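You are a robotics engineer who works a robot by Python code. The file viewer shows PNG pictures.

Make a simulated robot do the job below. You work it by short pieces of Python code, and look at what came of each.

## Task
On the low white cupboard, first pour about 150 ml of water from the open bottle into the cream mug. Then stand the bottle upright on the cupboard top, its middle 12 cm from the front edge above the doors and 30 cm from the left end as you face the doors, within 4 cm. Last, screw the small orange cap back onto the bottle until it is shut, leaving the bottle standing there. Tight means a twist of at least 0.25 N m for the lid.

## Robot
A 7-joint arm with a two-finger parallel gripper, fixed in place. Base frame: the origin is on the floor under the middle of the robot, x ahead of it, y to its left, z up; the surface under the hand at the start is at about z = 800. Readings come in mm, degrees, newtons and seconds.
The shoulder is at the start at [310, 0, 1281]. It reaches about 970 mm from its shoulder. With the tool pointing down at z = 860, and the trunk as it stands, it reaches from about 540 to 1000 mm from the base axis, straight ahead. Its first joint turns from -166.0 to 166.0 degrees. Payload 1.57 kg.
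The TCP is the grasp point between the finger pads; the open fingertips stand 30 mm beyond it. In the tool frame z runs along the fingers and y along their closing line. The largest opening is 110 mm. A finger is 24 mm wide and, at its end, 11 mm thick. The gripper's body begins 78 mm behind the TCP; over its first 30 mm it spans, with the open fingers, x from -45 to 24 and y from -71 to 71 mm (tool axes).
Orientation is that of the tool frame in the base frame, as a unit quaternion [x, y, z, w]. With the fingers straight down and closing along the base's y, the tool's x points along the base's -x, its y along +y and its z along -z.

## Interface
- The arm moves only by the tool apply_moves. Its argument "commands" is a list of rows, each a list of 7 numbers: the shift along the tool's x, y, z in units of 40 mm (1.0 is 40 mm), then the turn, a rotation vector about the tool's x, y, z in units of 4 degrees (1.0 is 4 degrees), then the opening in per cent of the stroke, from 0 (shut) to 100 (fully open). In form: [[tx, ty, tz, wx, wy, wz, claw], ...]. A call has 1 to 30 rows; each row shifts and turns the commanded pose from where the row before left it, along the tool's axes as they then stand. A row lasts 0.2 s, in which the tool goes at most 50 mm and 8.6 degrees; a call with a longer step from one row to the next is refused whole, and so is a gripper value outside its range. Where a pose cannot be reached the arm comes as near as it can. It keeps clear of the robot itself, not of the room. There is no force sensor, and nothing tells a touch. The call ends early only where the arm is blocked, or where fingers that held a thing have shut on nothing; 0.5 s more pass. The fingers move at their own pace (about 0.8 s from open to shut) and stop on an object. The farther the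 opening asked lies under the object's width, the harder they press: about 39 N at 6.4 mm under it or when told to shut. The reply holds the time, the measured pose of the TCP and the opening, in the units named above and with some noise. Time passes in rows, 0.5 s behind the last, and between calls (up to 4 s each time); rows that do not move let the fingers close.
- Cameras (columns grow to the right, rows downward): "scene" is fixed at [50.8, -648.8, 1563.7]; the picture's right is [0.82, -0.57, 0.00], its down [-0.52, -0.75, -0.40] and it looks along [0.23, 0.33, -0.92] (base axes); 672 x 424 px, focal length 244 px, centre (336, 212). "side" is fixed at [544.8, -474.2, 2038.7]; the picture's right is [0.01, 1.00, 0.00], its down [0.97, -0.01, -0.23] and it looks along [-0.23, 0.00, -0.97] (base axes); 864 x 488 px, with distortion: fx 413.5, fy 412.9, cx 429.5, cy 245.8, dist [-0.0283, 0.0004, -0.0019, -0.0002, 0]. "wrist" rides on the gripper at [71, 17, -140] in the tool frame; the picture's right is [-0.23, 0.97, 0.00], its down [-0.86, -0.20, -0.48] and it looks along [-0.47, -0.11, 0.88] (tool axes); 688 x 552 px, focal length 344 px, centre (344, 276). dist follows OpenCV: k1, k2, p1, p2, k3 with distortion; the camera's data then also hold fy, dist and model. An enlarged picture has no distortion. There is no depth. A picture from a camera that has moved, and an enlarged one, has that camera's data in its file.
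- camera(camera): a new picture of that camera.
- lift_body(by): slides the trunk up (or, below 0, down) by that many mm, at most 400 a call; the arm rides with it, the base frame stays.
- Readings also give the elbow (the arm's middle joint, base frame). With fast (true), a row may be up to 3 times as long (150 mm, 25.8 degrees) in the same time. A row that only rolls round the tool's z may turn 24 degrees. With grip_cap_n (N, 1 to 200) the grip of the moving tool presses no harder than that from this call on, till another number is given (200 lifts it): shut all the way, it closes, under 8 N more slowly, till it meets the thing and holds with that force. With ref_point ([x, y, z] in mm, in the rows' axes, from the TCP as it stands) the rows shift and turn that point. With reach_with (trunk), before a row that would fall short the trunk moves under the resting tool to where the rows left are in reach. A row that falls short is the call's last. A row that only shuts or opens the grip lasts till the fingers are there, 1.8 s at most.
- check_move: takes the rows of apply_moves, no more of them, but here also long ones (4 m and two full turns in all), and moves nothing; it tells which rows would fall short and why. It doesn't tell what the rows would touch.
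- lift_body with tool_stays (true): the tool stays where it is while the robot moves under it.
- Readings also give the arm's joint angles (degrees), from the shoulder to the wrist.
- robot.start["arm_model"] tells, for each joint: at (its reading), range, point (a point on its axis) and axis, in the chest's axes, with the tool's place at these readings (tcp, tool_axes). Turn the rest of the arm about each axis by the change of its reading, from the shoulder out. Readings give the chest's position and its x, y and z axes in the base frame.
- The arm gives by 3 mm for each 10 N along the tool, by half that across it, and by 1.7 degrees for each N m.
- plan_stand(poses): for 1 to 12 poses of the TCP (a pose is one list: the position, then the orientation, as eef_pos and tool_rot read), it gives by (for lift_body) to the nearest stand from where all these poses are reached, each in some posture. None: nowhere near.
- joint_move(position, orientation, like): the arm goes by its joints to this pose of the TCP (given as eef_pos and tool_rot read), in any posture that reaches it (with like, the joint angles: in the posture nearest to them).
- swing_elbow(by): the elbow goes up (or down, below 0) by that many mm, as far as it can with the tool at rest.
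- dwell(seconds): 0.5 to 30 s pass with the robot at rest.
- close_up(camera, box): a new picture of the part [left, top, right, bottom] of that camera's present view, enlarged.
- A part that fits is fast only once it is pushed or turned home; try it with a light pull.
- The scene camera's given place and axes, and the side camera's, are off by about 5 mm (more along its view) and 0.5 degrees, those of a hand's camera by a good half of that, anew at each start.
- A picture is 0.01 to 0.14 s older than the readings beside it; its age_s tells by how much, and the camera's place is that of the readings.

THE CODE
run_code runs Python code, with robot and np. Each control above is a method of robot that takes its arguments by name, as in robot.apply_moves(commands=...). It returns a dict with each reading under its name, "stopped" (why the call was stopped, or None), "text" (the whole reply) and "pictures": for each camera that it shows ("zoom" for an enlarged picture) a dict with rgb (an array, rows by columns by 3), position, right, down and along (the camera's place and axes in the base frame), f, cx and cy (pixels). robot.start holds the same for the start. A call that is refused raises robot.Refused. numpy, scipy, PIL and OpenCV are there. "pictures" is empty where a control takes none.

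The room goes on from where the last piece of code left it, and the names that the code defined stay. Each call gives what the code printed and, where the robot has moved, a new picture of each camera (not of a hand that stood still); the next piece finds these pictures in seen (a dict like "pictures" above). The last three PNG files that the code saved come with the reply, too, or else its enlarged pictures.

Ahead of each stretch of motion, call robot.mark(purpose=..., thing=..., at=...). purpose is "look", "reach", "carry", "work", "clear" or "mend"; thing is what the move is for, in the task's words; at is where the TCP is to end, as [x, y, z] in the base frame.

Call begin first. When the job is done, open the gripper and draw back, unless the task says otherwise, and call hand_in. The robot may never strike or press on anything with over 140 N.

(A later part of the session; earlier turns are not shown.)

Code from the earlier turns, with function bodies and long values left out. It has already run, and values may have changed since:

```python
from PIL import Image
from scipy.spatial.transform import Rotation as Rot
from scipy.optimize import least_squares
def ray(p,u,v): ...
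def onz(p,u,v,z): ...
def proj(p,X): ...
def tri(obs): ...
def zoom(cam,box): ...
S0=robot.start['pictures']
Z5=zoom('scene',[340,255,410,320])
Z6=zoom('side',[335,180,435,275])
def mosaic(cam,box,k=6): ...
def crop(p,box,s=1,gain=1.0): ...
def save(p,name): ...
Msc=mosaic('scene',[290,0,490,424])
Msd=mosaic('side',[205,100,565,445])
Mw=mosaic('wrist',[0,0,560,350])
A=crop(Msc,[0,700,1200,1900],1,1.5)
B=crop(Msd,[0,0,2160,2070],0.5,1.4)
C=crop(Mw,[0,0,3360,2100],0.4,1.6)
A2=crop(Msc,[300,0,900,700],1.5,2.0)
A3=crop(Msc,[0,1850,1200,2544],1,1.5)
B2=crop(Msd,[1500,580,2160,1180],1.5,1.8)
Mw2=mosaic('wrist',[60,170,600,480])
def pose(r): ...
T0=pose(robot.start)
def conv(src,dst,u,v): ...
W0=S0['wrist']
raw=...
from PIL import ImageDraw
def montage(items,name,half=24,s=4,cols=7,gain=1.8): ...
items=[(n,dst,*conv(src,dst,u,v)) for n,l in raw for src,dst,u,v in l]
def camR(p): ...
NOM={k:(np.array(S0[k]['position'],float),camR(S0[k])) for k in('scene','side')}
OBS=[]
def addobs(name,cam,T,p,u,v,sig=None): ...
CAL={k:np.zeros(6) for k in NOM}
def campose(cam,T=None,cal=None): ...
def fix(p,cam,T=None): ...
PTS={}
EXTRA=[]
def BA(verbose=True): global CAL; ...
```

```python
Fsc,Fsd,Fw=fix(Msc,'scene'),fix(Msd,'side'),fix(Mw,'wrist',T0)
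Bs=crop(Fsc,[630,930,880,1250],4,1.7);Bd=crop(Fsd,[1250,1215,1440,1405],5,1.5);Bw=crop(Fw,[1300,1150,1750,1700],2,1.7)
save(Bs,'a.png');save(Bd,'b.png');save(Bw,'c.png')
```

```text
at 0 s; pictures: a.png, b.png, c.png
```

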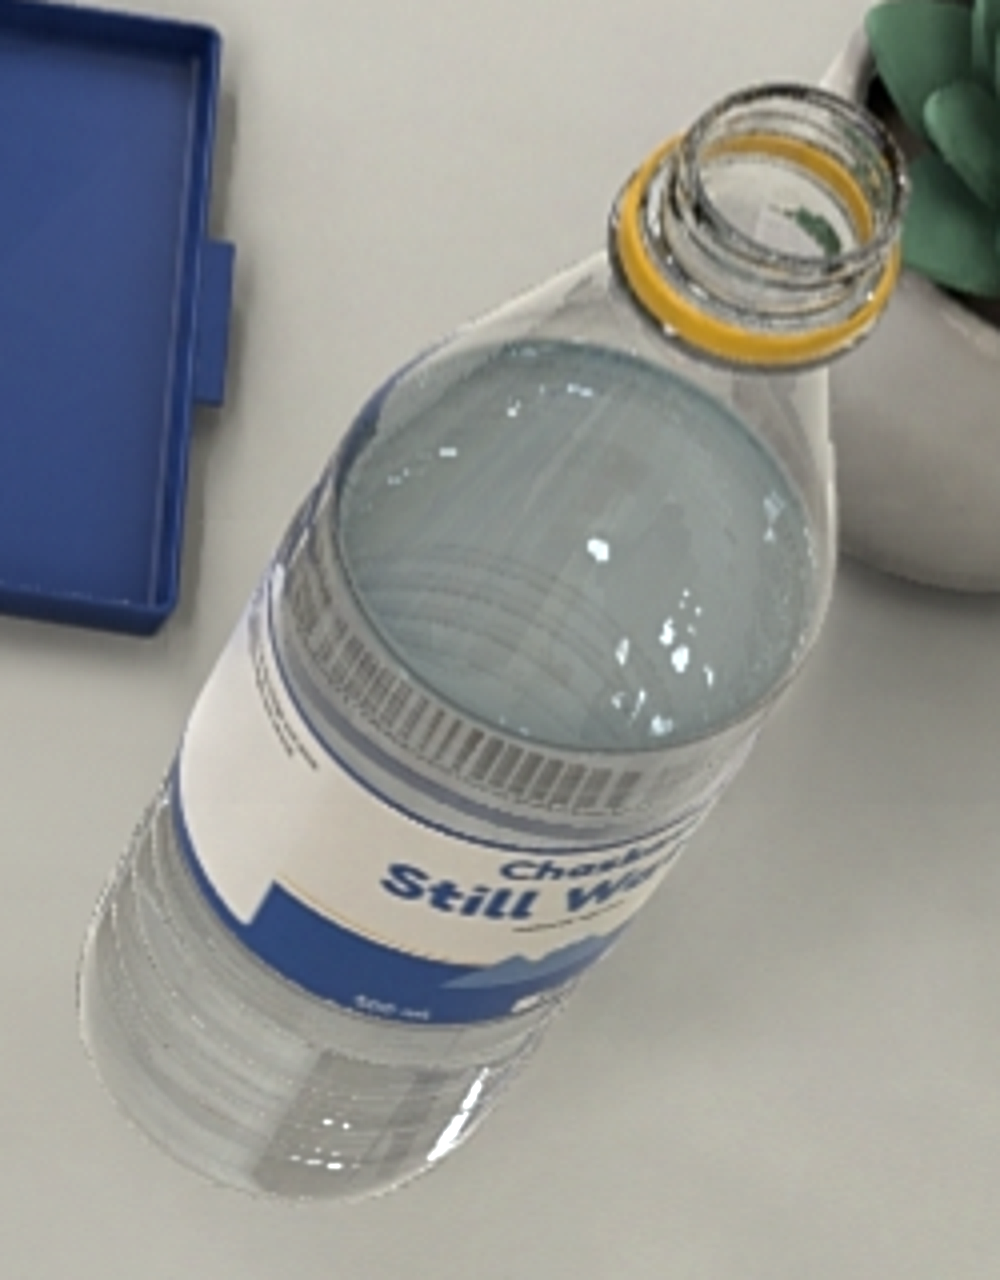

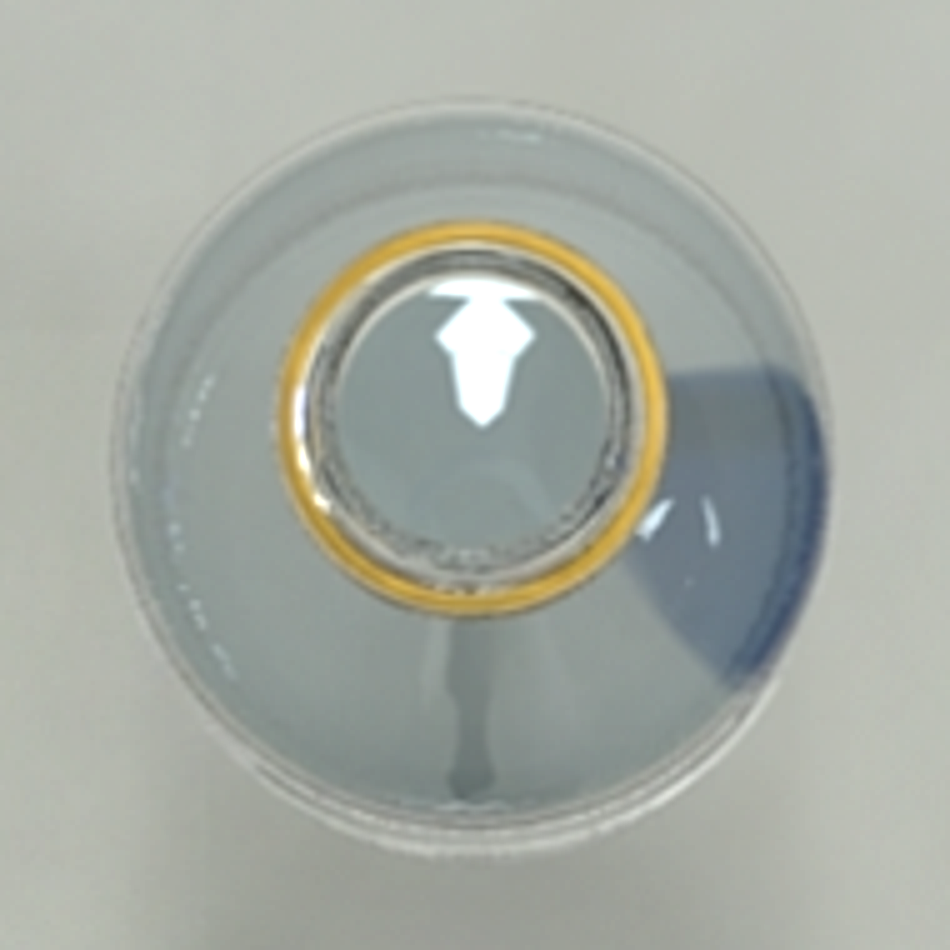

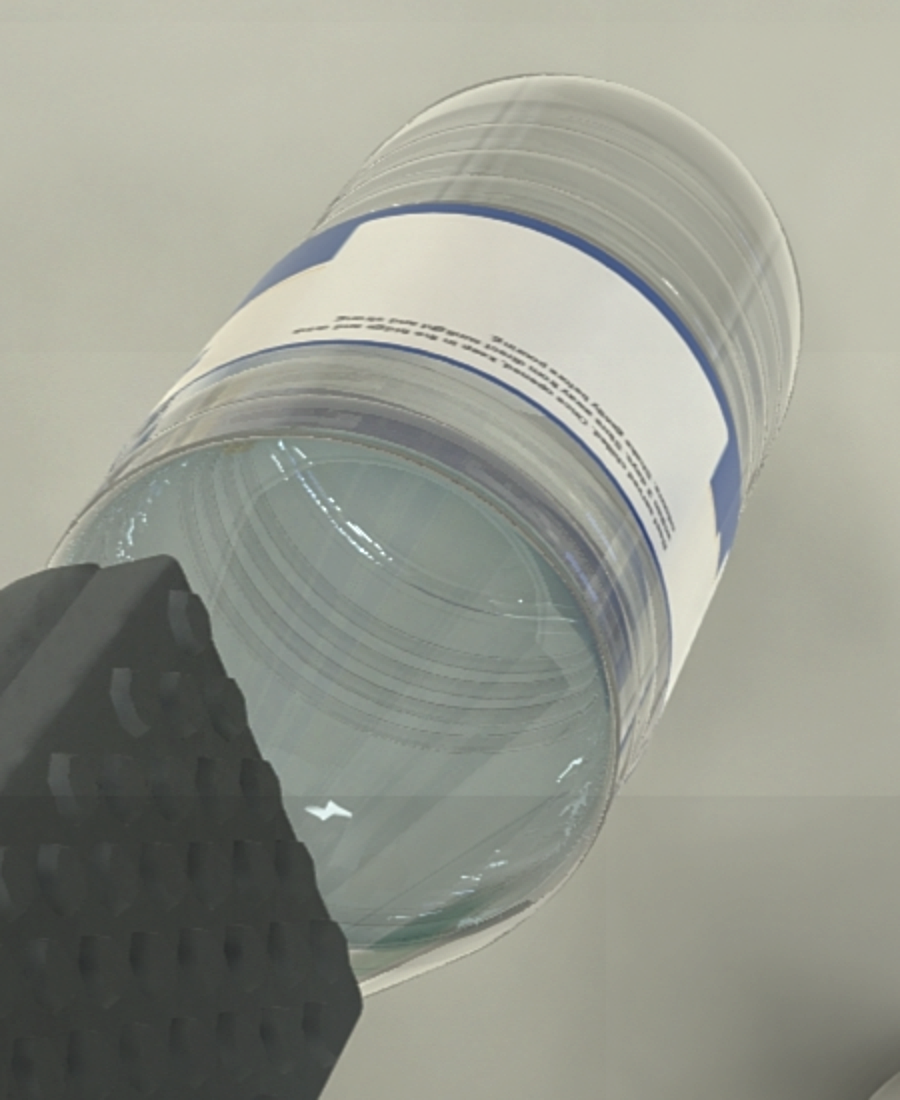

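```python
def fitcirc(obs,x0,fixxy=None):
    def res(z):
        c=np.array(z[:2]) if fixxy is None else np.array(fixxy)
        return [np.linalg.norm(onz(p,u,v,z[2])[:2]-c)-z[3] for p,l in obs for u,v in l]
    s=least_squares(res,x0);return s.x,round(float(np.std(s.fun)),2)
def circ(c,r,n=72,ax=(0,0,1)):
    ax=np.array(ax,float);a=np.cross(ax,[0.3,1,0.01]);a/=np.linalg.norm(a);b=np.cross(ax,a)
    t=np.linspace(0,2*np.pi,n)[:,None];return np.array(c)+r*(a*np.cos(t)+b*np.sin(t))
def draw(p,curves,name,col=(255,0,0)):
    im=Image.fromarray(p['rgb']);d=ImageDraw.Draw(im)
    for c in curves: d.line([tuple(x) for x in proj(p,c)],fill=col)
    im.save(name)
print('mouth',fitcirc([(Bs,[(780,86),(700,125),(685,170),(720,235),(820,275),(890,240),(906,190),(870,120)]),(Bd,[(472,262),(322,412),(622,412),(472,560)])],[490,-470,1010,12]))
print('ring',fitcirc([(Bs,[(618,225),(650,300),(770,364),(860,335),(897,270),(660,150)]),(Bd,[(472,224),(279,420),(667,420),(472,613)])],[490,-470,1000,15]))
print('water',fitcirc([(Bs,[(338,510),(370,620),(470,715),(620,752),(760,700),(812,580),(750,430),(560,340),(420,385)]),(Bd,[(472,115),(125,470),(472,812)]),(Bw,[(290,437),(130,480),(500,515),(600,660),(600,800)])],[490,-470,950,30]))
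print('labtop',fitcirc([(Bs,[(255,620),(310,730),(420,815),(580,852),(700,815)]),(Bw,[(170,400),(340,343),(500,385),(620,500),(671,640)])],[490,-470,920,32]))
print('labbot',fitcirc([(Bs,[(172,800),(220,915),(320,995),(450,1025),(570,990)]),(Bw,[(260,285),(430,204),(600,250),(700,345),(742,490)])],[490,-470,870,32]))
print('base',fitcirc([(Bs,[(80,990),(110,1090),(200,1170),(310,1200),(420,1175)]),(Bw,[(400,130),(550,73),(700,125),(780,220),(802,320)])],[490,-470,805,32]))
FA,FB,FC=fix(A,'scene'),fix(B,'side'),fix(C,'wrist',T0)
F5,F6=fix(Z5,'scene'),fix(Z6,'side')
print('mugrim out',fitcirc([(F5,[(310,132),(423,240),(400,170),(330,334),(226,225),(400,300),(255,158)]),(F6,[(342,91),(273,158),(412,158),(342,224),(293,111),(391,111)])],[170,-650,900,40]))
print('mugrim in',fitcirc([(F5,[(235,225),(325,325),(413,240),(312,139),(260,290)]),(F6,[(342,96),(279,158),(405,158),(342,217)])],[170,-650,900,36]))
print('mugbot',fitcirc([(F5,[(290,174),(245,190),(345,198),(370,255),(350,308)]),(F6,[(307,198),(325,162),(365,147),(400,158)])],[170,-650,810,36]))
Ms=crop(Fsc,[380,1600,620,1860],4,1.7);Md=crop(Fsd,[870,570,1100,850],4,1.5)
save(Ms,'a.png');save(Md,'b.png')
Cs,Cd,Cw=crop(Fsc,[480,1360,560,1440],6,1.5),crop(Fsd,[1216,934,1296,1014],6,1.4),crop(Fw,[1050,550,1250,750],2.4,1.7)
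save(np.hstack([Cs['rgb'],Cd['rgb'],Cw['rgb']]),'c.png')
```

```text
mouth (array([ 484.07, -477.28, 1010.95,   12.42]), 0.33)
ring (array([ 483.96, -477.36,  998.36,   15.99]), 0.23)
water (array([ 484.01, -477.62,  932.76,   29.92]), 0.44)
labtop (array([ 483.87, -477.32,  911.91,   32.73]), 0.82)
labbot (array([ 484.25, -477.3 ,  862.13,   32.35]), 0.22)
base (array([ 483.74, -477.22,  803.42,   30.84]), 0.06)
mugrim out (array([ 174.71, -654.81,  895.8 ,   39.34]), 0.44)
mugrim in (array([ 174.4 , -654.58,  896.75,   35.8 ]), 0.19)
mugbot (array([ 173.51, -654.84,  807.45,   34.22]), 0.21)
at 0 s; pictures: a.png, b.png, c.png
```

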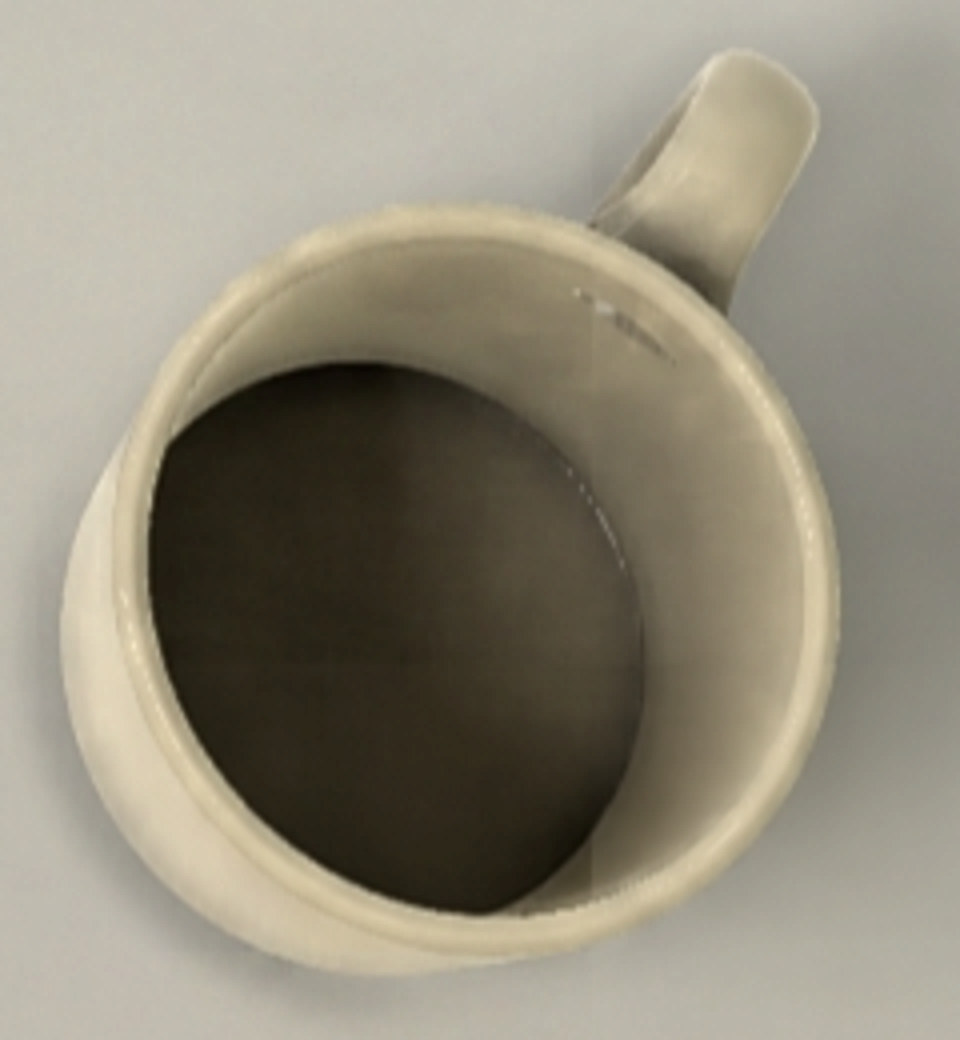

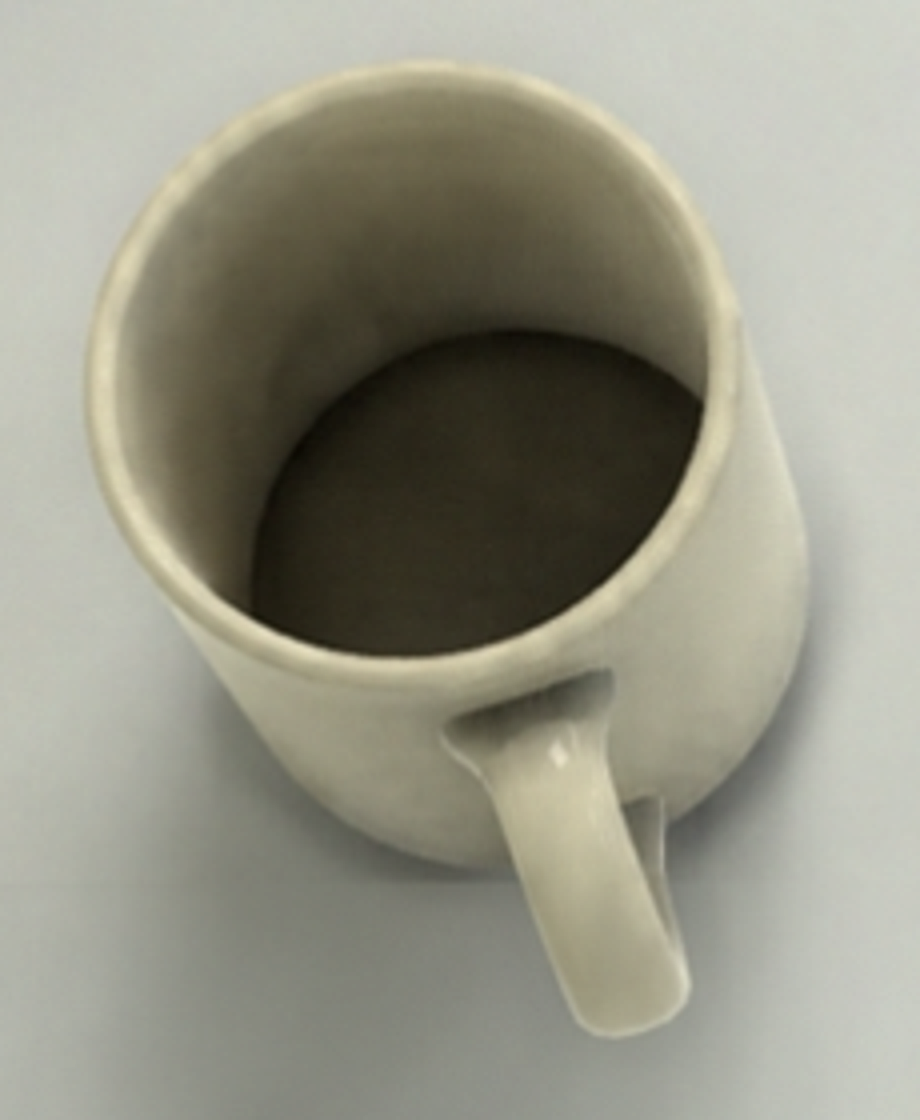

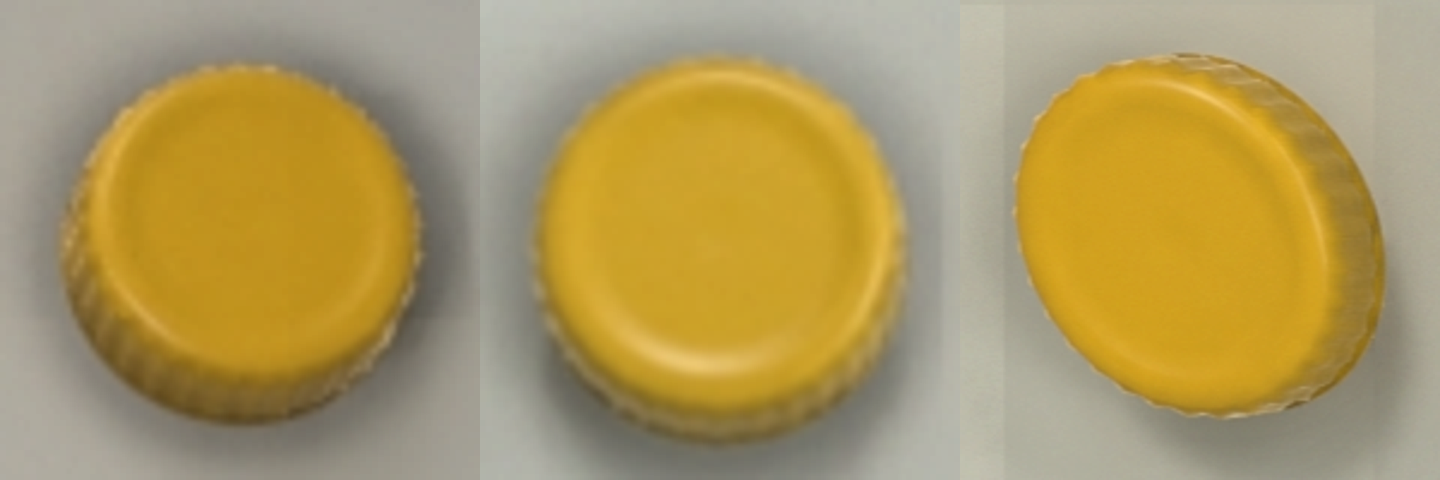

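```python
bc=np.array([484.0,-477.35]);ZT=797.8
silL=[(608,250),(570,268),(520,295),(470,322),(420,355),(385,385),(345,440),(310,495),(270,570),(230,645),(190,720),(165,785),(125,850),(92,920)]
silR=[(830,375),(832,420),(836,470),(838,520),(836,570),(825,615),(800,670),(765,725),(725,795),(680,860),(620,950),(560,1020),(500,1100),(450,1155)]
def dens(l): 
    l=np.array(l,float);return np.concatenate([np.linspace(a,b,6) for a,b in zip(l,l[1:])])
for z in list(range(805,925,15))+list(range(925,1000,5)):
    print(z,round(z-ZT),[round(min(np.linalg.norm(onz(Bs,u,v,z)[:2]-bc) for u,v in dens(s)),1) for s in(silL,silR)])
print('captop',fitcirc([(Cs,[(240,64),(330,88),(400,160),(420,230),(160,85)]),(Cd,[(240,55),(140,88),(350,97),(75,170),(410,180)]),(Cw,[(56,200),(100,95),(75,295),(150,380),(240,415)])],[311,-521,810,15]))
print('capbot',fitcirc([(Cs,[(60,260),(90,345),(160,408),(250,427),(330,400)]),(Cd,[(240,447),(140,415),(345,410),(80,350)]),(Cw,[(424,260),(400,165),(330,88),(250,55),(400,355)])],[311,-521,798,15]))
AM=robot.start['arm_model'];q0=np.array(AM['at']);RNG=np.array(AM['range'])
def fk(q,chest=(310,-0.7,1279.1)):
    R=np.eye(3);t=np.zeros(3);pts=[];axs=[]
    for i in range(7):
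        p=np.array(AM['point'][i]);a=np.array(AM['axis'][i]);a=a/np.linalg.norm(a)
        pts.append(R@p+t+chest);axs.append(R@a)
        Ri=Rot.from_rotvec(a*np.radians(q[i]-q0[i])).as_matrix()
        t=t+R@(p-Ri@p);R=R@Ri
    return R@np.array(AM['tcp'])+t+chest,R@np.array(AM['tool_axes']).T,np.array(pts),np.array(axs)
print(fk(q0)[:2])
def Rside(yaw,roll=0,pitch=0):
    d=np.array([np.cos(np.radians(yaw)),np.sin(np.radians(yaw)),0]);x=np.array([0,0,1.])
    return np.stack([x,np.cross(d,x),d],1)@Rot.from_euler('z',roll,degrees=True).as_matrix()@Rot.from_euler('y',-pitch,degrees=True).as_matrix()
def Rdown(yaw): return Rside(yaw,0,90)
def rows_from(T,poses):
    p,R=T;out=[]
    for P,Q,g in poses:
        out.append([*map(float,R.T@(P-p)/40),*map(float,np.degrees(Rot.from_matrix(R.T@Q).as_rotvec())/4),float(g)]);p,R=P,Q
    return out
for yaw in(-60,-75,-90):
    R=Rside(yaw);G=np.array([*bc,887.])
    print(yaw,robot.check_move(commands=rows_from(T0,[(G-90*R[:,2]+[0,0,20],R,100),(G,R,100)]))['text'])
```

```text
805 7 [np.float64(31.6), np.float64(30.8)]
820 22 [np.float64(31.9), np.float64(31.6)]
835 37 [np.float64(31.5), np.float64(31.8)]
850 52 [np.float64(31.6), np.float64(32.4)]
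865 67 [np.float64(32.3), np.float64(33.0)]
880 82 [np.float64(32.3), np.float64(32.8)]
895 97 [np.float64(32.2), np.float64(32.6)]
910 112 [np.float64(32.1), np.float64(32.1)]
925 127 [np.float64(31.7), np.float64(31.5)]
930 132 [np.float64(31.3), np.float64(31.3)]
935 137 [np.float64(30.9), np.float64(30.8)]
940 142 [np.float64(29.9), np.float64(29.8)]
945 147 [np.float64(28.3), np.float64(28.2)]
950 152 [np.float64(26.6), np.float64(26.3)]
955 157 [np.float64(24.7), np.float64(24.4)]
960 162 [np.float64(22.9), np.float64(22.3)]
965 167 [np.float64(21.0), np.float64(20.3)]
970 172 [np.float64(19.0), np.float64(18.4)]
975 177 [np.float64(17.0), np.float64(16.5)]
980 182 [np.float64(15.3), np.float64(15.1)]
985 187 [np.float64(14.6), np.float64(14.8)]
990 192 [np.float64(14.9), np.float64(15.4)]
995 197 [np.float64(16.3), np.float64(17.1)]
captop (array([ 311.16, -521.83,  812.19,   15.08]), 0.23)
capbot (array([ 311.11, -521.95,  800.29,   15.57]), 0.22)
(array([ 399.6, -330.5, 1198.8]), array([[-1.,  0.,  0.],
       [ 0.,  1., -0.],
       [-0., -0., -1.]]))
-60 would fall short: row 1, 2 (row 1: joint 4 at its end (1 is at the shoulder); short by 220.0 mm and 102.0 degrees; another posture of the arm reaches the last pose; with reach_with the robot looks for a place from which the rows are in reach)
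-75 would fall short: row 1, 2 (row 1: joint 4 at its end (1 is at the shoulder); short by 202.0 mm and 86.0 degrees; another posture of the arm reaches the last pose; with reach_with the robot looks for a place from which the rows are in reach)
-90 every row is in reach
at 0 s; pictures: scene, wrist, side
```

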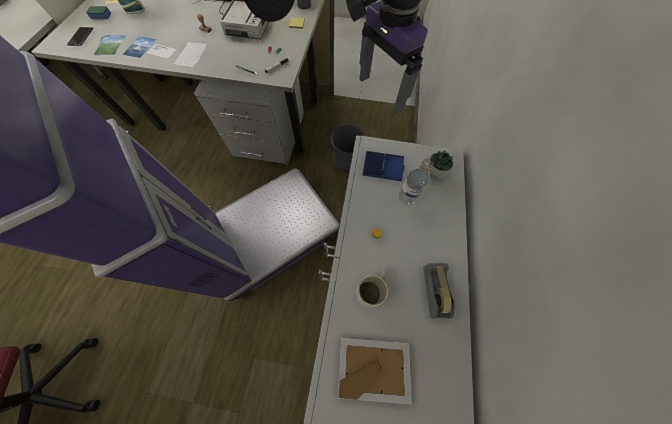

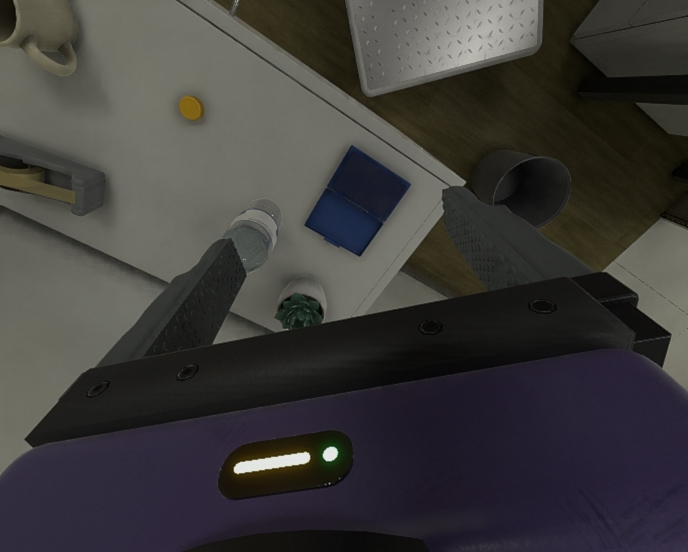

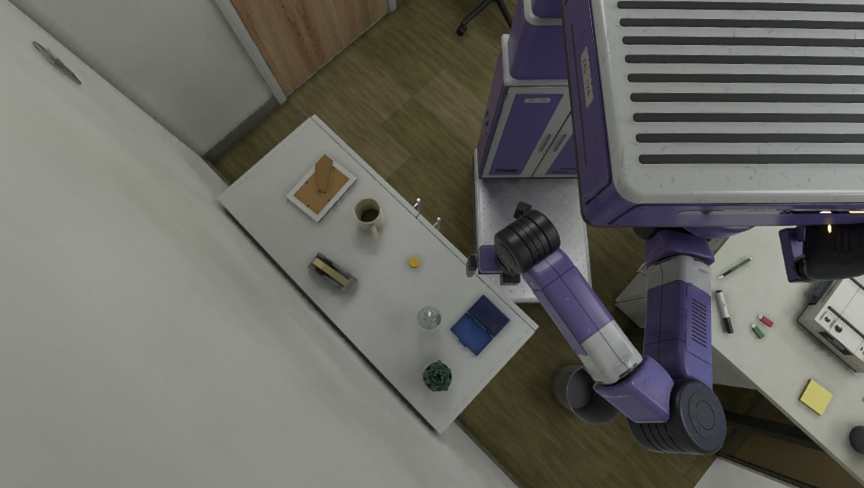

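```python
from scipy.spatial.transform import Slerp
def ik(q,P,Q,chest=(310,-0.7,1279.1),it=25,k=0.0):
    q=np.array(q,float)
    for j in range(it):
        p,R,pts,axs=fk(q,chest)
        e=np.r_[(P-p)/300,Rot.from_matrix(Q@R.T).as_rotvec()]
        J=np.vstack([np.cross(axs,p-pts).T/300,axs.T])
        Ji=J.T@np.linalg.inv(J@J.T+1e-4*np.eye(6))
        m=(q-RNG.mean(1))/(np.diff(RNG).ravel()/2)
        dq=Ji@e+((np.eye(7)-Ji@J)@(-k*m**7) if j<5 else 0)
        q=q+np.degrees(dq)
    return q
def interp(Ta,Tb,n,ref=(0,0,0),ease=False):
    ref=np.array(ref,float);s=Slerp([0,1],Rot.from_matrix([Ta[1],Tb[1]]));a=Ta[0]+Ta[1]@ref;b=Tb[0]+Tb[1]@ref;out=[]
    for t in np.arange(1,n+1)/n:
        if ease: t=t*t*(3-2*t)
        R=s(t).as_matrix();out.append((a+(b-a)*t-R@ref,R))
    return out
WR=(0,0,-243)
ea=np.array([-0.708,-0.706,0]);ed=np.array([0.706,-0.708,0])
TG=PTS['topFL']+297*ea+115*ed;print('target',TG)
mug=np.array([174.5,-654.7,897]);cap=np.array([311.1,-521.9,798.])
def simulate(keys,q=q0,chest=(310,-0.7,1279.1),k=0.02):
    T=fk(q,chest)[:2]
    for name,Tb,ref in keys:
        qs=[]
        for P,Q in interp(T,Tb,20,ref): q=ik(q,P,Q,chest,it=8,k=k);qs.append(q)
        qs=np.array(qs);T=Tb
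        print(name.ljust(8),q.round(0),'elbow',fk(q,chest)[2][3].round(0),'margin',np.minimum(qs-RNG[:,0],RNG[:,1]-qs).min(0).round(0))
    return q
for yg,yp,yt in((-85,-75,-80),(-70,-70,-70),(-100,-80,-100)):
    Rg,Rp,Rt=Rside(yg),Rside(yp,85),Rside(yt);G=np.array([*bc,887.]);u=Rside(yp)[:,1];Gt=np.array([*TG[:2],887])
    print(yg,yp,yt,'u',u,Rp[:,0])
    simulate([('pre',(G-90*Rg[:,2],Rg),WR),('grasp',(G,Rg),WR),('near',(mug-130*u+[0,0,25],Rside(yp)),WR),('pour',(mug-136*u+[0,0,25],Rp),WR),('place',(Gt,Rt),WR),('back',(Gt-90*Rt[:,2],Rt),WR),
      ('up',(Gt-60*Rt[:,2]+[-80,0,40],Rside(-110,0,45)),WR),('abovecap',(cap+[0,0,80],Rdown(-140)),WR),('cap',(cap+[0,0,32],Rdown(-140)),WR),('lift',(cap+[0,0,270],Rdown(-140)),WR),('over',(Gt+[0,0,150],Rdown(-140)),WR)])
# capacity against tilt
hz=np.array([0,2,6,20,65,112,127,132,137,142,147,152,157,162,167,172,177,182,190,213])
ro=np.array([26,28,31,31.7,32,32,31.6,31.3,30.8,29.8,28.2,26.4,24.5,22.6,20.6,18.7,16.7,14.8,12.8,12.5])
def capacity(th,wall=1.2,level=None):
    h=np.arange(2.25,213,0.5);r=np.interp(h,hz,ro)-wall
    if level: return (np.pi*r*r)[h<level].sum()*0.5/1e3
    c=np.clip((r[-1]-(213-h)/np.tan(np.radians(th)))/r,-1,1)
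    return (r*r*(np.arccos(c)-c*np.sqrt(1-c*c))).sum()*0.5/1e3
V0=capacity(0,level=135);print('V0',V0,'full',capacity(1))
print([(th,round(V0-capacity(th))) for th in list(range(56,80,2))+list(range(80,90))])
```

```text
target [ 389.82 -458.32  797.73]
-85 -75 -80 u [-0.97 -0.26  0.  ] [-0.96 -0.26  0.09]
pre      [-65.  39. 147. 117. 150.  -7.  10.] elbow [420. 185. 963.] margin [ 99.  22.  -0.   1.   7.  25. 143.]
grasp    [-52.  27. 134. 109. 131.  -1.  30.] elbow [424. 100. 928.] margin [100.  86.   0.  31.  16. 108. 142.]
near     [-55.  -2. 154.  98. 250.  26. -67.] elbow [294. -51. 900.] margin [ 43.  82. -57.  38. -86.  89. 105.]
pour     [-25.  -3. 122.  98. 249.  24.  21.] elbow [284. -48. 900.] margin [113.  81.  -4.  49. -86.  89. 110.]
place    [  59.   80.  167.  115.  206.  117. -153.] elbow [ 494. -320. 1177.] margin [105.  44. -20.  32. -84.  -2.  19.]
back     [  77.   75.  179.  123.  186.  138. -175.] elbow [ 391. -348. 1142.] margin [ 87.  43. -32.  24. -38. -23.  -3.]
up       [  43.  108.  149.  143.  192.   57. -126.] elbow [ 568. -270. 1365.] margin [ 85.  16. -33.   4. -37. -20.  -2.]
abovecap [  97.  116.  190.   95.  156.  -24. -111.] elbow [ 270. -357. 1416.] margin [ 66.   4. -44.   6. -23.  62.  52.]
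cap      [  91.  110.  182.   91.  175.  -20. -126.] elbow [ 303. -371. 1378.] margin [ 68.   8. -41.  53. -11.  92.  46.]
lift     [  84.  139.  172.  100.  188.  -40. -136.] elbow [ 333. -276. 1545.] margin [ 73. -15. -35.  47. -24.  75.  36.]
over     [  75.  142.  173.  112.  188.  -30. -127.] elbow [ 375. -259. 1555.] margin [ 81. -18. -26.  35. -26.  75.  36.]
-70 -70 -70 u [-0.94 -0.34  0.  ] [-0.94 -0.34  0.09]
pre      [-110.   31.  180.  119.  188.   -1.   -8.] elbow [254. 152. 933.] margin [ 54.  21. -33.   0. -35.  25. 144.]
grasp    [-115.   17.  184.  111.  154.    4.   27.] elbow [275.  67. 904.] margin [ 49.  94. -37.  28. -17. 111. 143.]
near     [-186.   33.  258.   98.  154.    0.   58.] elbow [116. -57. 954.] margin [ -22.   91. -111.   37.  -18.  110.  114.]
pour     [-186.   32.  257.   98.  151.    1.  146.] elbow [118. -56. 952.] margin [ -22.   92. -111.   49.   10.  114.   26.]
place    [-134.   27.  206.  114.  112.   -0.   79.] elbow [198.  91. 924.] margin [ -20.   92. -108.   33.   18.  111.   27.]
back     [-35.  39. 163. 121.  83. -61.  83.] elbow [489. 110. 960.] margin [ 32.  85. -58.  26.  53.  54.  80.]
up       [  8.  68. 121. 143. -16. -62. 124.] elbow [ 648.  -81. 1119.] margin [132.  56. -14.   4.  86.  52.  48.]
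abovecap [ 48.  90. 114.  95. -88. -66. 176.] elbow [ 536. -309. 1262.] margin [116.  34.  27.   6.  76.  49.  -4.]
cap      [ 49.  83. 115.  91. -83. -65. 177.] elbow [ 531. -308. 1221.] margin [115.  35.  32.  53.  77.  49.  -5.]
lift     [ 44.  99.  94. 100. -98. -85. 177.] elbow [ 557. -288. 1335.] margin [115.  25.  32.  47.  66.  30.  -5.]
over     [ 28.  93.  92. 112. -92. -87. 179.] elbow [ 627. -215. 1299.] margin [121.  26.  54.  35.  66.  28.  -7.]
-100 -80 -100 u [-0.98 -0.17  0.  ] [-0.98 -0.17  0.09]
pre      [-21.  66. 143. 109. 112. -37.  21.] elbow [ 632.  101. 1099.] margin [127.  22.   4.   4.  41.  25. 123.]
grasp    [-16.  55. 130. 103. 112. -25.  23.] elbow [ 606.   54. 1043.] margin [143.  58.   5.  38.  51.  79. 149.]
near     [-57.  -3. 153.  97. 240.  19. -57.] elbow [295. -55. 901.] margin [ 79.  72. -26.  41. -76.  93. 115.]
pour     [-10. -19.  88.  98. 170.   8. 114.] elbow [197. -58. 918.] margin [112.  65.  -0.  49. -75.  97.  58.]
place    [ 20. -23.  27. 112. 101.  56.  88.] elbow [194.  23. 915.] margin [142.  61.  62.  35.  -0.  59.  58.]
back     [ 20. -30.  12. 118.  96.  69.  91.] elbow [160.  47. 930.] margin [144.  54. 121.  29.  63.  46.  81.]
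up       [ 34. -12.  35. 142. 158.  97.  34.] elbow [255.  10. 901.] margin [130.  54. 112.   5.   6.  18.  84.]
abovecap [ 51.  43.  60.  95. 140. 113.  19.] elbow [ 457. -233. 1014.] margin [113.  74.  87.   6.   3.   2. 139.]
cap      [ 44.  53.  82.  91. 127.  97.  10.] elbow [ 505. -243. 1056.] margin [114.  71.  65.  53.  25.   3. 154.]
lift     [ 45.  83.  78. 100.  95. 103.  -3.] elbow [ 553. -293. 1240.] margin [119.  41.  65.  47.  38.  12. 163.]
over     [ 28.  89.  89. 112.  91.  91.  -1.] elbow [ 627. -214. 1272.] margin [120.  35.  58.  35.  69.  13. 169.]
V0 389.8898940479435 full 481.5870315516411
[(56, -84), (58, -83), (60, -82), (62, -79), (64, -75), (66, -70), (68, -63), (70, -55), (72, -44), (74, -29), (76, -10), (78, 15), (80, 50), (81, 70), (82, 91), (83, 113), (84, 135), (85, 158), (86, 180), (87, 203), (88, 225), (89, 247)]
at 0 s; pictures: none, as the robot has not moved
```

```python
CH=np.array([310,-0.7,1279.1])
def ik_el(P,Q,ez,qi,chest=CH):
    def res(q):
        p,R,pts,_=fk(q,chest);return np.r_[p-P,300*Rot.from_matrix(Q@R.T).as_rotvec(),0.05*(pts[3][2]-ez)]
    s=least_squares(res,qi);return s.x,fk(s.x,chest)[2][3]
G=np.array([*bc,887.]);Gt=np.array([*TG[:2],887.])
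for y in(-60,-75,-90,-105):
    R=Rside(y);u=R[:,1]
    for nm,P,Q in(('pre',G-90*R[:,2]+[0,0,15],R),('grasp',G,R),('pour',mug-136*u+[0,0,25],Rside(y,85)),('place',Gt,R)):
        s=''
        for ez in(1050,1120,1190):
            q,e=ik_el(P,Q,ez,[0,65,130,105,120,-45,20]);s+=f' {q.round(0).astype(int)} {e.round(0).astype(int)} |'
        print(y,nm.ljust(6),s)
for yg,yp,yt in((-90,-80,-90),(-75,-70,-75),(-100,-85,-100),(-60,-60,-60)):
    Rg,Rp,Rt=Rside(yg),Rside(yp,87),Rside(yt);u=Rside(yp)[:,1]
    ps=interp(T0,(G-90*Rg[:,2],Rg),6,WR)+[(G,Rg),(G+[0,0,40],Rg),(mug-130*u+[0,0,25],Rside(yp,30)),(mug-136*u+[0,0,25],Rp),(mug-130*u+[0,0,25],Rside(yp,30)),(Gt,Rt),(Gt-90*Rt[:,2],Rt)]
    ps+=interp(ps[-1],(cap+[0,0,80],Rdown(-140)),6,WR)+[(cap+[0,0,32],Rdown(-140)),(cap+[0,0,270],Rdown(-140)),(Gt+[0,0,150],Rdown(-140))]
    r=robot.check_move(commands=rows_from(T0,[(p,q,100) for p,q in ps]));print(yg,r)
```

```text
-60 pre     [  12   58  148  121   57 -102   69] [ 605  -82 1050] | [  37   70  155  121   35 -123   48] [ 577 -224 1120] | [  88   82  180  121  -34 -124  -21] [ 325 -372 1189] |
-60 grasp   [ 12  57 137 110  52 -88  66] [ 603  -89 1050] | [  30   70  147  110   37 -104   50] [ 600 -193 1120] | [  56   82  163  110    7 -116   20] [ 511 -314 1190] |
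-60 pour    [-13 -56  63  96 244 -19  73] [  19 -100 1050] | [-22 -69  51  96 267 -36  63] [  -1 -159 1120] | [-35 -81  37  96 281 -55  64] [  18 -232 1190] |
-60 place   [  31   57  140  112   45 -109   65] [ 559 -178 1050] | [  51   70  149  112   22 -123   43] [ 514 -282 1120] | [  80   82  167  112  -21 -123    2] [ 366 -369 1190] |
-75 pre     [-16  58 150 122  73 -64  67] [ 609   67 1050] | [ 11  71 157 122  62 -92  56] [ 648  -81 1120] | [  60   81  180  122   19 -129   12] [ 493 -323 1183] |
-75 grasp   [ -2  57 138 110  65 -63  63] [ 616  -16 1050] | [ 17  70 147 110  55 -83  51] [ 637 -120 1120] | [  43   82  164  110   34 -105   29] [ 575 -261 1190] |
-75 pour    [-22 -56  61  98 112  35 208] [  38 -145 1050] | [-32 -69  50  98 118  51 218] [  30 -208 1120] | [-45 -81  37  98 127  68 230] [  62 -279 1190] |
-75 place   [ 15  58 144 115  60 -85  67] [ 599 -100 1050] | [  37   70  152  115   44 -106   50] [ 575 -225 1120] | [  76   82  174  115    0 -123    6] [ 396 -363 1190] |
-90 pre     [-33  58 143 117  98 -30  45] [ 578  147 1050] | [-12  70 150 117  85 -55  46] [ 653   55 1120] | [ 17  82 166 117  70 -87  38] [ 663 -116 1190] |
-90 grasp   [-12  57 135 107  84 -38  49] [ 614   35 1050] | [  5  70 144 107  74 -59  43] [ 654  -53 1120] | [ 28  82 161 107  59 -85  32] [ 632 -187 1190] |
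-90 pour    [ 34  55 116  95  52 -55 153] [ 543 -199 1050] | [ 43  69 128  95  44 -68 139] [ 542 -260 1120] | [ 56  81 142  94  32 -80 124] [ 500 -321 1190] |
-90 place   [ -1  58 143 114  73 -56  62] [ 616  -19 1050] | [ 21  70 152 114  63 -81  51] [ 627 -143 1120] | [  57   82  172  114   37 -112   26] [ 509 -315 1190] |
-105 pre     [-35  57 132 108 162 -23 -22] [ 576  151 1050] | [-20  70 141 108 120 -36  10] [ 644   95 1120] | [ -1  82 155 108  98 -60  21] [ 682  -12 1190] |
-105 grasp   [-15  57 129 101 127 -24   6] [ 612   49 1050] | [ -1  70 139 101 100 -43  21] [ 657  -20 1120] | [ 19  82 156 101  82 -68  21] [ 657 -133 1190] |
-105 pour    [ 33  55 109  85  70 -31 137] [ 547 -195 1050] | [ 40  68 124  85  62 -46 126] [ 553 -249 1120] | [ 52  81 141  85  51 -62 113] [ 519 -308 1190] |
-105 place   [-10  57 138 110  97 -32  41] [ 615   28 1050] | [  9  70 147 110  83 -55  41] [ 650  -73 1120] | [ 35  82 164 110  67 -86  32] [ 608 -223 1190] |
-90 {'stopped': None, 'text': 'would fall short: row 9, 10, 11, 12, 13, 14, 15 (row 9: joint 3, 5 at its end (1 is at the shoulder); short by 133.0 mm and 18.0 degrees; another posture of the arm reaches the last pose; with reach_with the robot looks for a place from which the rows are in reach)', 'would fall short': 'row 9, 10, 11, 12, 13, 14, 15 (row 9: joint 3, 5 at its end (1 is at the shoulder); short by 133.0 mm and 18.0 degrees; another posture of the arm reaches the last pose; with reach_with the robot looks for a place from which the rows are in reach)', 'pictures': {}}
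-75 {'stopped': None, 'text': 'would fall short: row 5, 6, 7, 8, 9, 10, 11, 12, 13, 14, 15, 16, 17, 18 (row 5: joint 3, 5 at its end (1 is at the shoulder); short by 18.0 mm and 7.0 degrees; another posture of the arm reaches the last pose; with reach_with the robot looks for a place from which the rows are in reach)', 'would fall short': 'row 5, 6, 7, 8, 9, 10, 11, 12, 13, 14, 15, 16, 17, 18 (row 5: joint 3, 5 at its end (1 is at the shoulder); short by 18.0 mm and 7.0 degrees; another posture of the arm reaches the last pose; with reach_with the robot looks for a place from which the rows are in reach)', 'pictures': {}}
-100 {'stopped': None, 'text': 'would fall short: row 13 (row 13: joint 3 at its end (1 is at the shoulder); short by 11.0 mm and 0.0 degrees; another posture of the arm reaches the last pose; with reach_with the robot looks for a place from which the rows are in reach)', 'would fall short': 'row 13 (row 13: joint 3 at its end (1 is at the shoulder); short by 11.0 mm and 0.0 degrees; another posture of the arm reaches the last pose; with reach_with the robot looks for a place from which the rows are in reach)', 'pictures': {}}
-60 {'stopped': None, 'text': 'would fall short: row 4, 5, 6, 7, 8, 9, 10, 11, 12, 13, 14, 15, 16, 17, 18 (row 4: joint 4, 5 at its end (1 is at the shoulder); short by 36.0 mm and 19.0 degrees; another posture of the arm reaches the last pose; with reach_with the robot looks for a place from which the rows are in reach)', 'would fall short': 'row 4, 5, 6, 7, 8, 9, 10, 11, 12, 13, 14, 15, 16, 17, 18 (row 4: joint 4, 5 at its end (1 is at the shoulder); short by 36.0 mm and 19.0 degrees; another posture of the arm reaches the last pose; with reach_with the robot looks for a place from which the rows are in reach)', 'pictures': {}}
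at 0 s; pictures: scene, wrist, side
```

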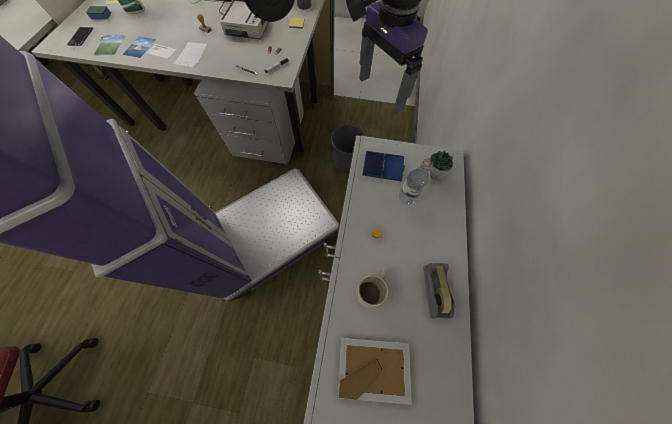

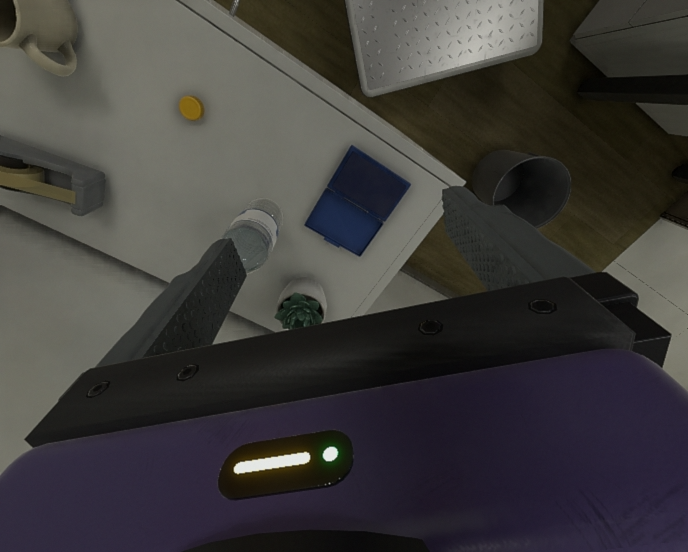

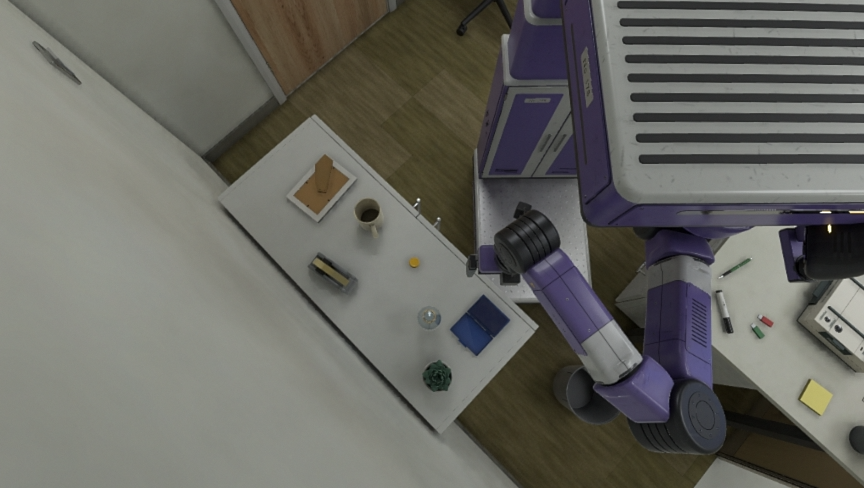

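```python
def bez(Ps,t):
    Ps=[np.array(p,float) for p in Ps]
    while len(Ps)>1: Ps=[a+(b-a)*t for a,b in zip(Ps,Ps[1:])]
    return Ps[0]
def ss(t,a=0,b=1): t=np.clip((t-a)/(b-a),0,1);return t*t*(3-2*t)
def slerp(Ra,Rb,t): return Ra@Rot.from_rotvec(Rot.from_matrix(Ra.T@Rb).as_rotvec()*t).as_matrix()
def timed(f,v=40,w=7.5,ramp=(2,3)):
    ts=np.linspace(0,1,401);T=[f(t) for t in ts]
    c=np.r_[0,np.cumsum([max(np.linalg.norm(b[0]-a[0])/v,np.degrees(Rot.from_matrix(a[1].T@b[1]).magnitude())/w,1e-9) for a,b in zip(T,T[1:])])]
    n=1
    while True:
        i=np.arange(n);sp=np.minimum(1,np.minimum((i+1)/(ramp[0]+1),(n-i)/(ramp[1]+1)))
        if sp.sum()>=c[-1]: break
        n+=1
    return [f(t) for t in np.interp(np.cumsum(sp)/sp.sum()*c[-1],c,ts)]
def boxpts(x,y,z,st=8):
    g=[np.linspace(a,b,max(2,int((b-a)/st)+1)) for a,b in(x,y,z)];return np.stack(np.meshgrid(*g),-1).reshape(-1,3)
def handpts(op):
    h=op/2
    return np.vstack([boxpts((-12,12),(h,h+14),(-78,30)),boxpts((-12,12),(-h-14,-h),(-78,30)),boxpts((-24,24),(-max(57,h+16),max(57,h+16)),(-125,-78)),boxpts((-48,-24),(-20,20),(-135,-90)),boxpts((50,105),(-8,42),(-175,-125)),boxpts((-38,38),(-38,38),(-190,-125)),boxpts((-55,55),(-55,55),(-295,-190),14)])
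def clear_bottle(T,op,c):
    X=handpts(op)@T[1].T+T[0];h=X[:,2]-ZT;d=np.linalg.norm(X[:,:2]-c[:2],axis=1)-np.maximum(np.interp(h,hz,ro),17)
    return round(float(np.where(h>216,np.hypot(np.maximum(d,0),h-216),d).min())),round(float(h.min()))
Rg=Rside(-100);G=np.array([*bc,886.]);PRE=G-70*Rg[:,2]+[0,0,4]
w0=T0[0]+T0[1]@WR;w1=PRE+Rg@WR
def f(t):
    R=slerp(T0[1],Rg,min(1,t/0.85));return bez([w0,w0+[60,40,-200],w1-60*Rg[:,2]+[0,0,30],w1],t)-R@WR,R
P1=timed(f,45,8)
q=q0
for T in P1:
    q=ik(q,*T,k=0.02);print(T[0].round(0),clear_bottle(T,110,bc),q.round(0),fk(q)[2][3].round(0))
yp,yt=-85,-105;Rp,Rt=Rside(yp,88),Rside(yt);u=Rside(yp)[:,1]
rest=[(G,Rg),(G+[0,0,40],Rg),(mug-130*u+[0,0,25],Rside(yp,30)),(mug-136*u+[0,0,25],Rp),(mug-130*u+[0,0,25],Rside(yp,30)),(Gt,Rt),(Gt-70*Rt[:,2]+[0,0,20],Rt)]
print(len(P1),robot.check_move(commands=rows_from(T0,[(p,q,100) for p,q in (P1+rest)[-30:]]))['text'])
print(robot.camera(camera='scene')['text'])
```

```text
[ 398. -333. 1186.] (168, 356) [ 12. 104.  70. 131.  67.  93.  33.] [ 662. -109. 1383.]
[ 392. -340. 1164.] (151, 330) [ 10. 100.  72. 133.  71.  89.  30.] [ 670. -103. 1360.]
[ 384. -349. 1130.] (126, 292) [  8.  95.  76. 136.  79.  83.  26.] [ 679.  -90. 1324.]
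[ 378. -357. 1099.] (105, 257) [  5.  90.  80. 139.  87.  77.  22.] [ 686.  -72. 1284.]
[ 375. -364. 1069.] (87, 224) [  2.  84.  85. 141.  95.  72.  20.] [ 688.  -49. 1241.]
[ 375. -370. 1042.] (73, 195) [ -3.  77.  91. 142. 104.  68.  19.] [ 683.  -19. 1194.]
[ 377. -376. 1017.] (63, 170) [ -9.  70.  96. 142. 111.  63.  20.] [ 669.   16. 1148.]
[ 382. -380.  995.] (54, 148) [-15.  64. 102. 141. 117.  57.  23.] [ 647.   53. 1107.]
[ 389. -384.  975.] (42, 130) [-22.  59. 108. 139. 120.  51.  27.] [ 620.   89. 1073.]
[ 400. -386.  959.] (24, 116) [-29.  55. 114. 136. 120.  43.  31.] [ 592.  119. 1050.]
[ 412. -389.  945.] (8, 106) [-35.  53. 119. 133. 117.  35.  37.] [ 569.  142. 1037.]
[ 427. -390.  934.] (1, 100) [-39.  53. 123. 129. 111.  26.  43.] [ 556.  157. 1033.]
[ 443. -392.  927.] (2, 98) [-39.  55. 127. 125.  97.  14.  54.] [ 560.  163. 1041.]
[ 462. -393.  922.] (12, 89) [-45.  49. 129. 121.  74.  15.  78.] [ 522.  173. 1012.]
[ 481. -395.  921.] (28, 77) [-56.  40. 129. 117.  67.  22.  87.] [463. 172. 974.]
[ 495. -397.  919.] (41, 66) [-61.  36. 131. 114.  62.  25.  91.] [432. 164. 956.]
[ 497. -401.  898.] (40, 45) [-63.  33. 131. 110.  61.  28.  95.] [420. 154. 947.]
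[ 496. -408.  890.] (36, 37) [-62.  32. 131. 109.  61.  28.  96.] [418. 145. 942.]
18 every row is in reach
taken
at 0 s; pictures: scene, wrist, side
```

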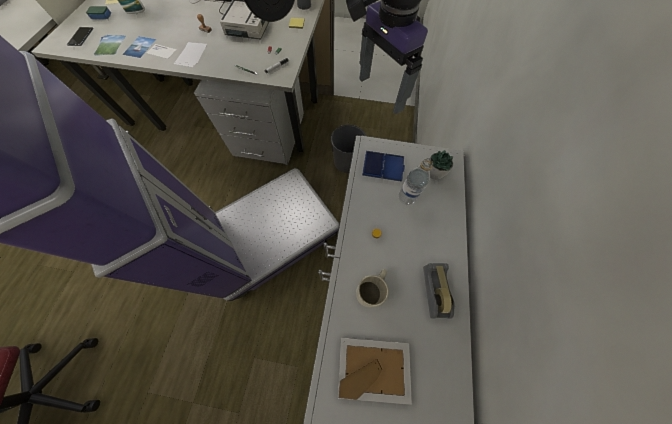

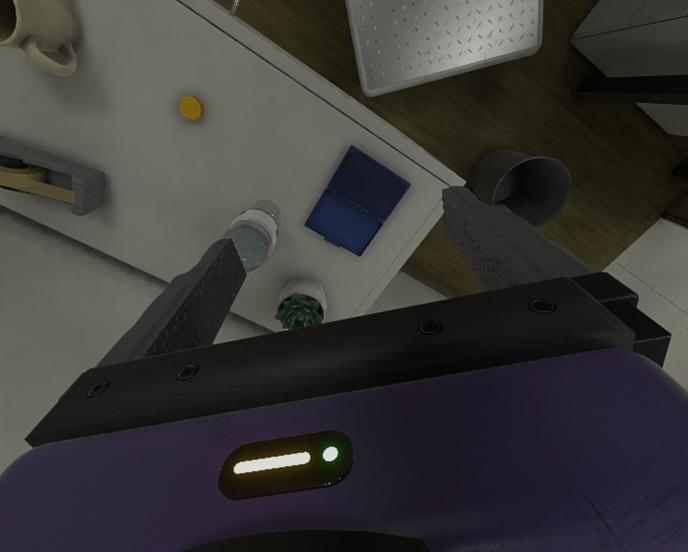

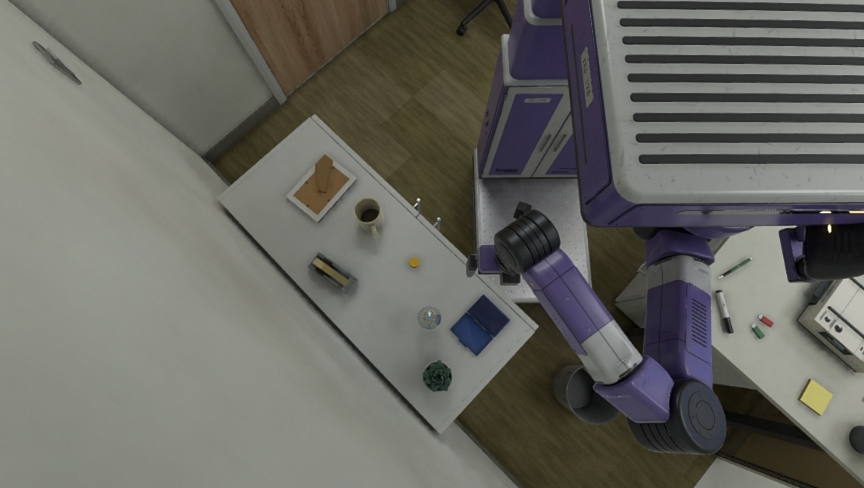

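```python
for yg,ez in((-100,1080),(-95,1070)):
    Rg=Rside(yg);PRE=G-100*Rg[:,2]+[0,0,35]
    qp,e=ik_el(PRE,Rg,ez,[0,65,130,105,120,-45,20]);print(yg,qp,e)
    for t in np.linspace(0,1,15):
        p,R,pts,_=fk(q0+(qp-q0)*t);print(p.round(0),clear_bottle((p,R),110,bc),pts[3].round(0),pts[5].round(0))
```

```text
-100 [-33.25  62.64 137.18 115.35 126.75 -23.54  11.23] [ 596.26  156.89 1080.  ]
[ 400. -330. 1199.] (179, 371) [ 658. -113. 1394.] [ 400. -330. 1442.]
[ 408. -356. 1169.] (142, 336) [ 669.  -95. 1371.] [ 435. -339. 1410.]
[ 420. -380. 1140.] (106, 304) [ 679.  -76. 1349.] [ 469. -342. 1375.]
[ 435. -401. 1112.] (75, 273) [ 686.  -55. 1325.] [ 500. -341. 1338.]
[ 452. -418. 1085.] (48, 245) [ 691.  -34. 1302.] [ 529. -334. 1299.]
[ 471. -431. 1059.] (23, 218) [ 693.  -12. 1278.] [ 554. -323. 1259.]
[ 488. -440. 1033.] (20, 193) [ 692.   10. 1255.] [ 574. -308. 1218.]
[ 505. -444. 1010.] (36, 171) [ 688.   32. 1232.] [ 589. -289. 1177.]
[ 518. -444.  988.] (23, 151) [ 682.   53. 1208.] [ 599. -269. 1136.]
[ 528. -439.  968.] (13, 134) [ 673.   74. 1186.] [ 603. -247. 1096.]
[ 533. -432.  952.] (10, 121) [ 662.   94. 1163.] [ 602. -224. 1057.]
[ 532. -421.  938.] (13, 112) [ 649.  112. 1141.] [ 595. -201. 1019.]
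[ 527. -409.  928.] (23, 103) [ 633.  129. 1120.] [ 583. -179.  984.]
[ 517. -395.  922.] (38, 87) [ 615.  144. 1100.] [ 565. -158.  951.]
[ 501. -379.  921.] (57, 68) [ 596.  157. 1080.] [ 544. -140.  921.]
-95 [-34.74  61.05 139.9  118.55 110.01 -24.43  30.46] [ 586.18  161.86 1070.  ]
[ 400. -330. 1199.] (179, 371) [ 658. -113. 1394.] [ 400. -330. 1442.]
[ 404. -350. 1167.] (143, 335) [ 670.  -95. 1371.] [ 435. -338. 1408.]
[ 412. -369. 1137.] (108, 302) [ 679.  -75. 1347.] [ 468. -341. 1371.]
[ 421. -386. 1108.] (74, 272) [ 687.  -53. 1323.] [ 500. -338. 1333.]
[ 433. -401. 1080.] (43, 243) [ 691.  -31. 1298.] [ 527. -330. 1293.]
[ 446. -413. 1054.] (16, 217) [ 693.   -9. 1274.] [ 550. -317. 1252.]
[ 459. -421. 1029.] (-15, 192) [ 691.   14. 1250.] [ 568. -301. 1210.]
[ 471. -426. 1006.] (-6, 170) [ 687.   37. 1225.] [ 581. -282. 1168.]
[ 483. -427.  985.] (8, 151) [ 680.   59. 1202.] [ 588. -261. 1127.]
[ 492. -425.  966.] (19, 135) [ 670.   80. 1178.] [ 590. -238. 1087.]
[ 498. -420.  950.] (25, 122) [ 658.  100. 1155.] [ 585. -215. 1049.]
[ 501. -412.  938.] (31, 113) [ 643.  118. 1133.] [ 575. -193. 1013.]
[ 502. -402.  928.] (39, 101) [ 626.  135. 1111.] [ 559. -172.  979.]
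[ 499. -391.  923.] (48, 86) [ 607.  150. 1090.] [ 539. -153.  948.]
[ 493. -378.  921.] (57, 68) [ 586.  162. 1070.] [ 514. -136.  921.]
at 0 s; pictures: none, as the robot has not moved
```

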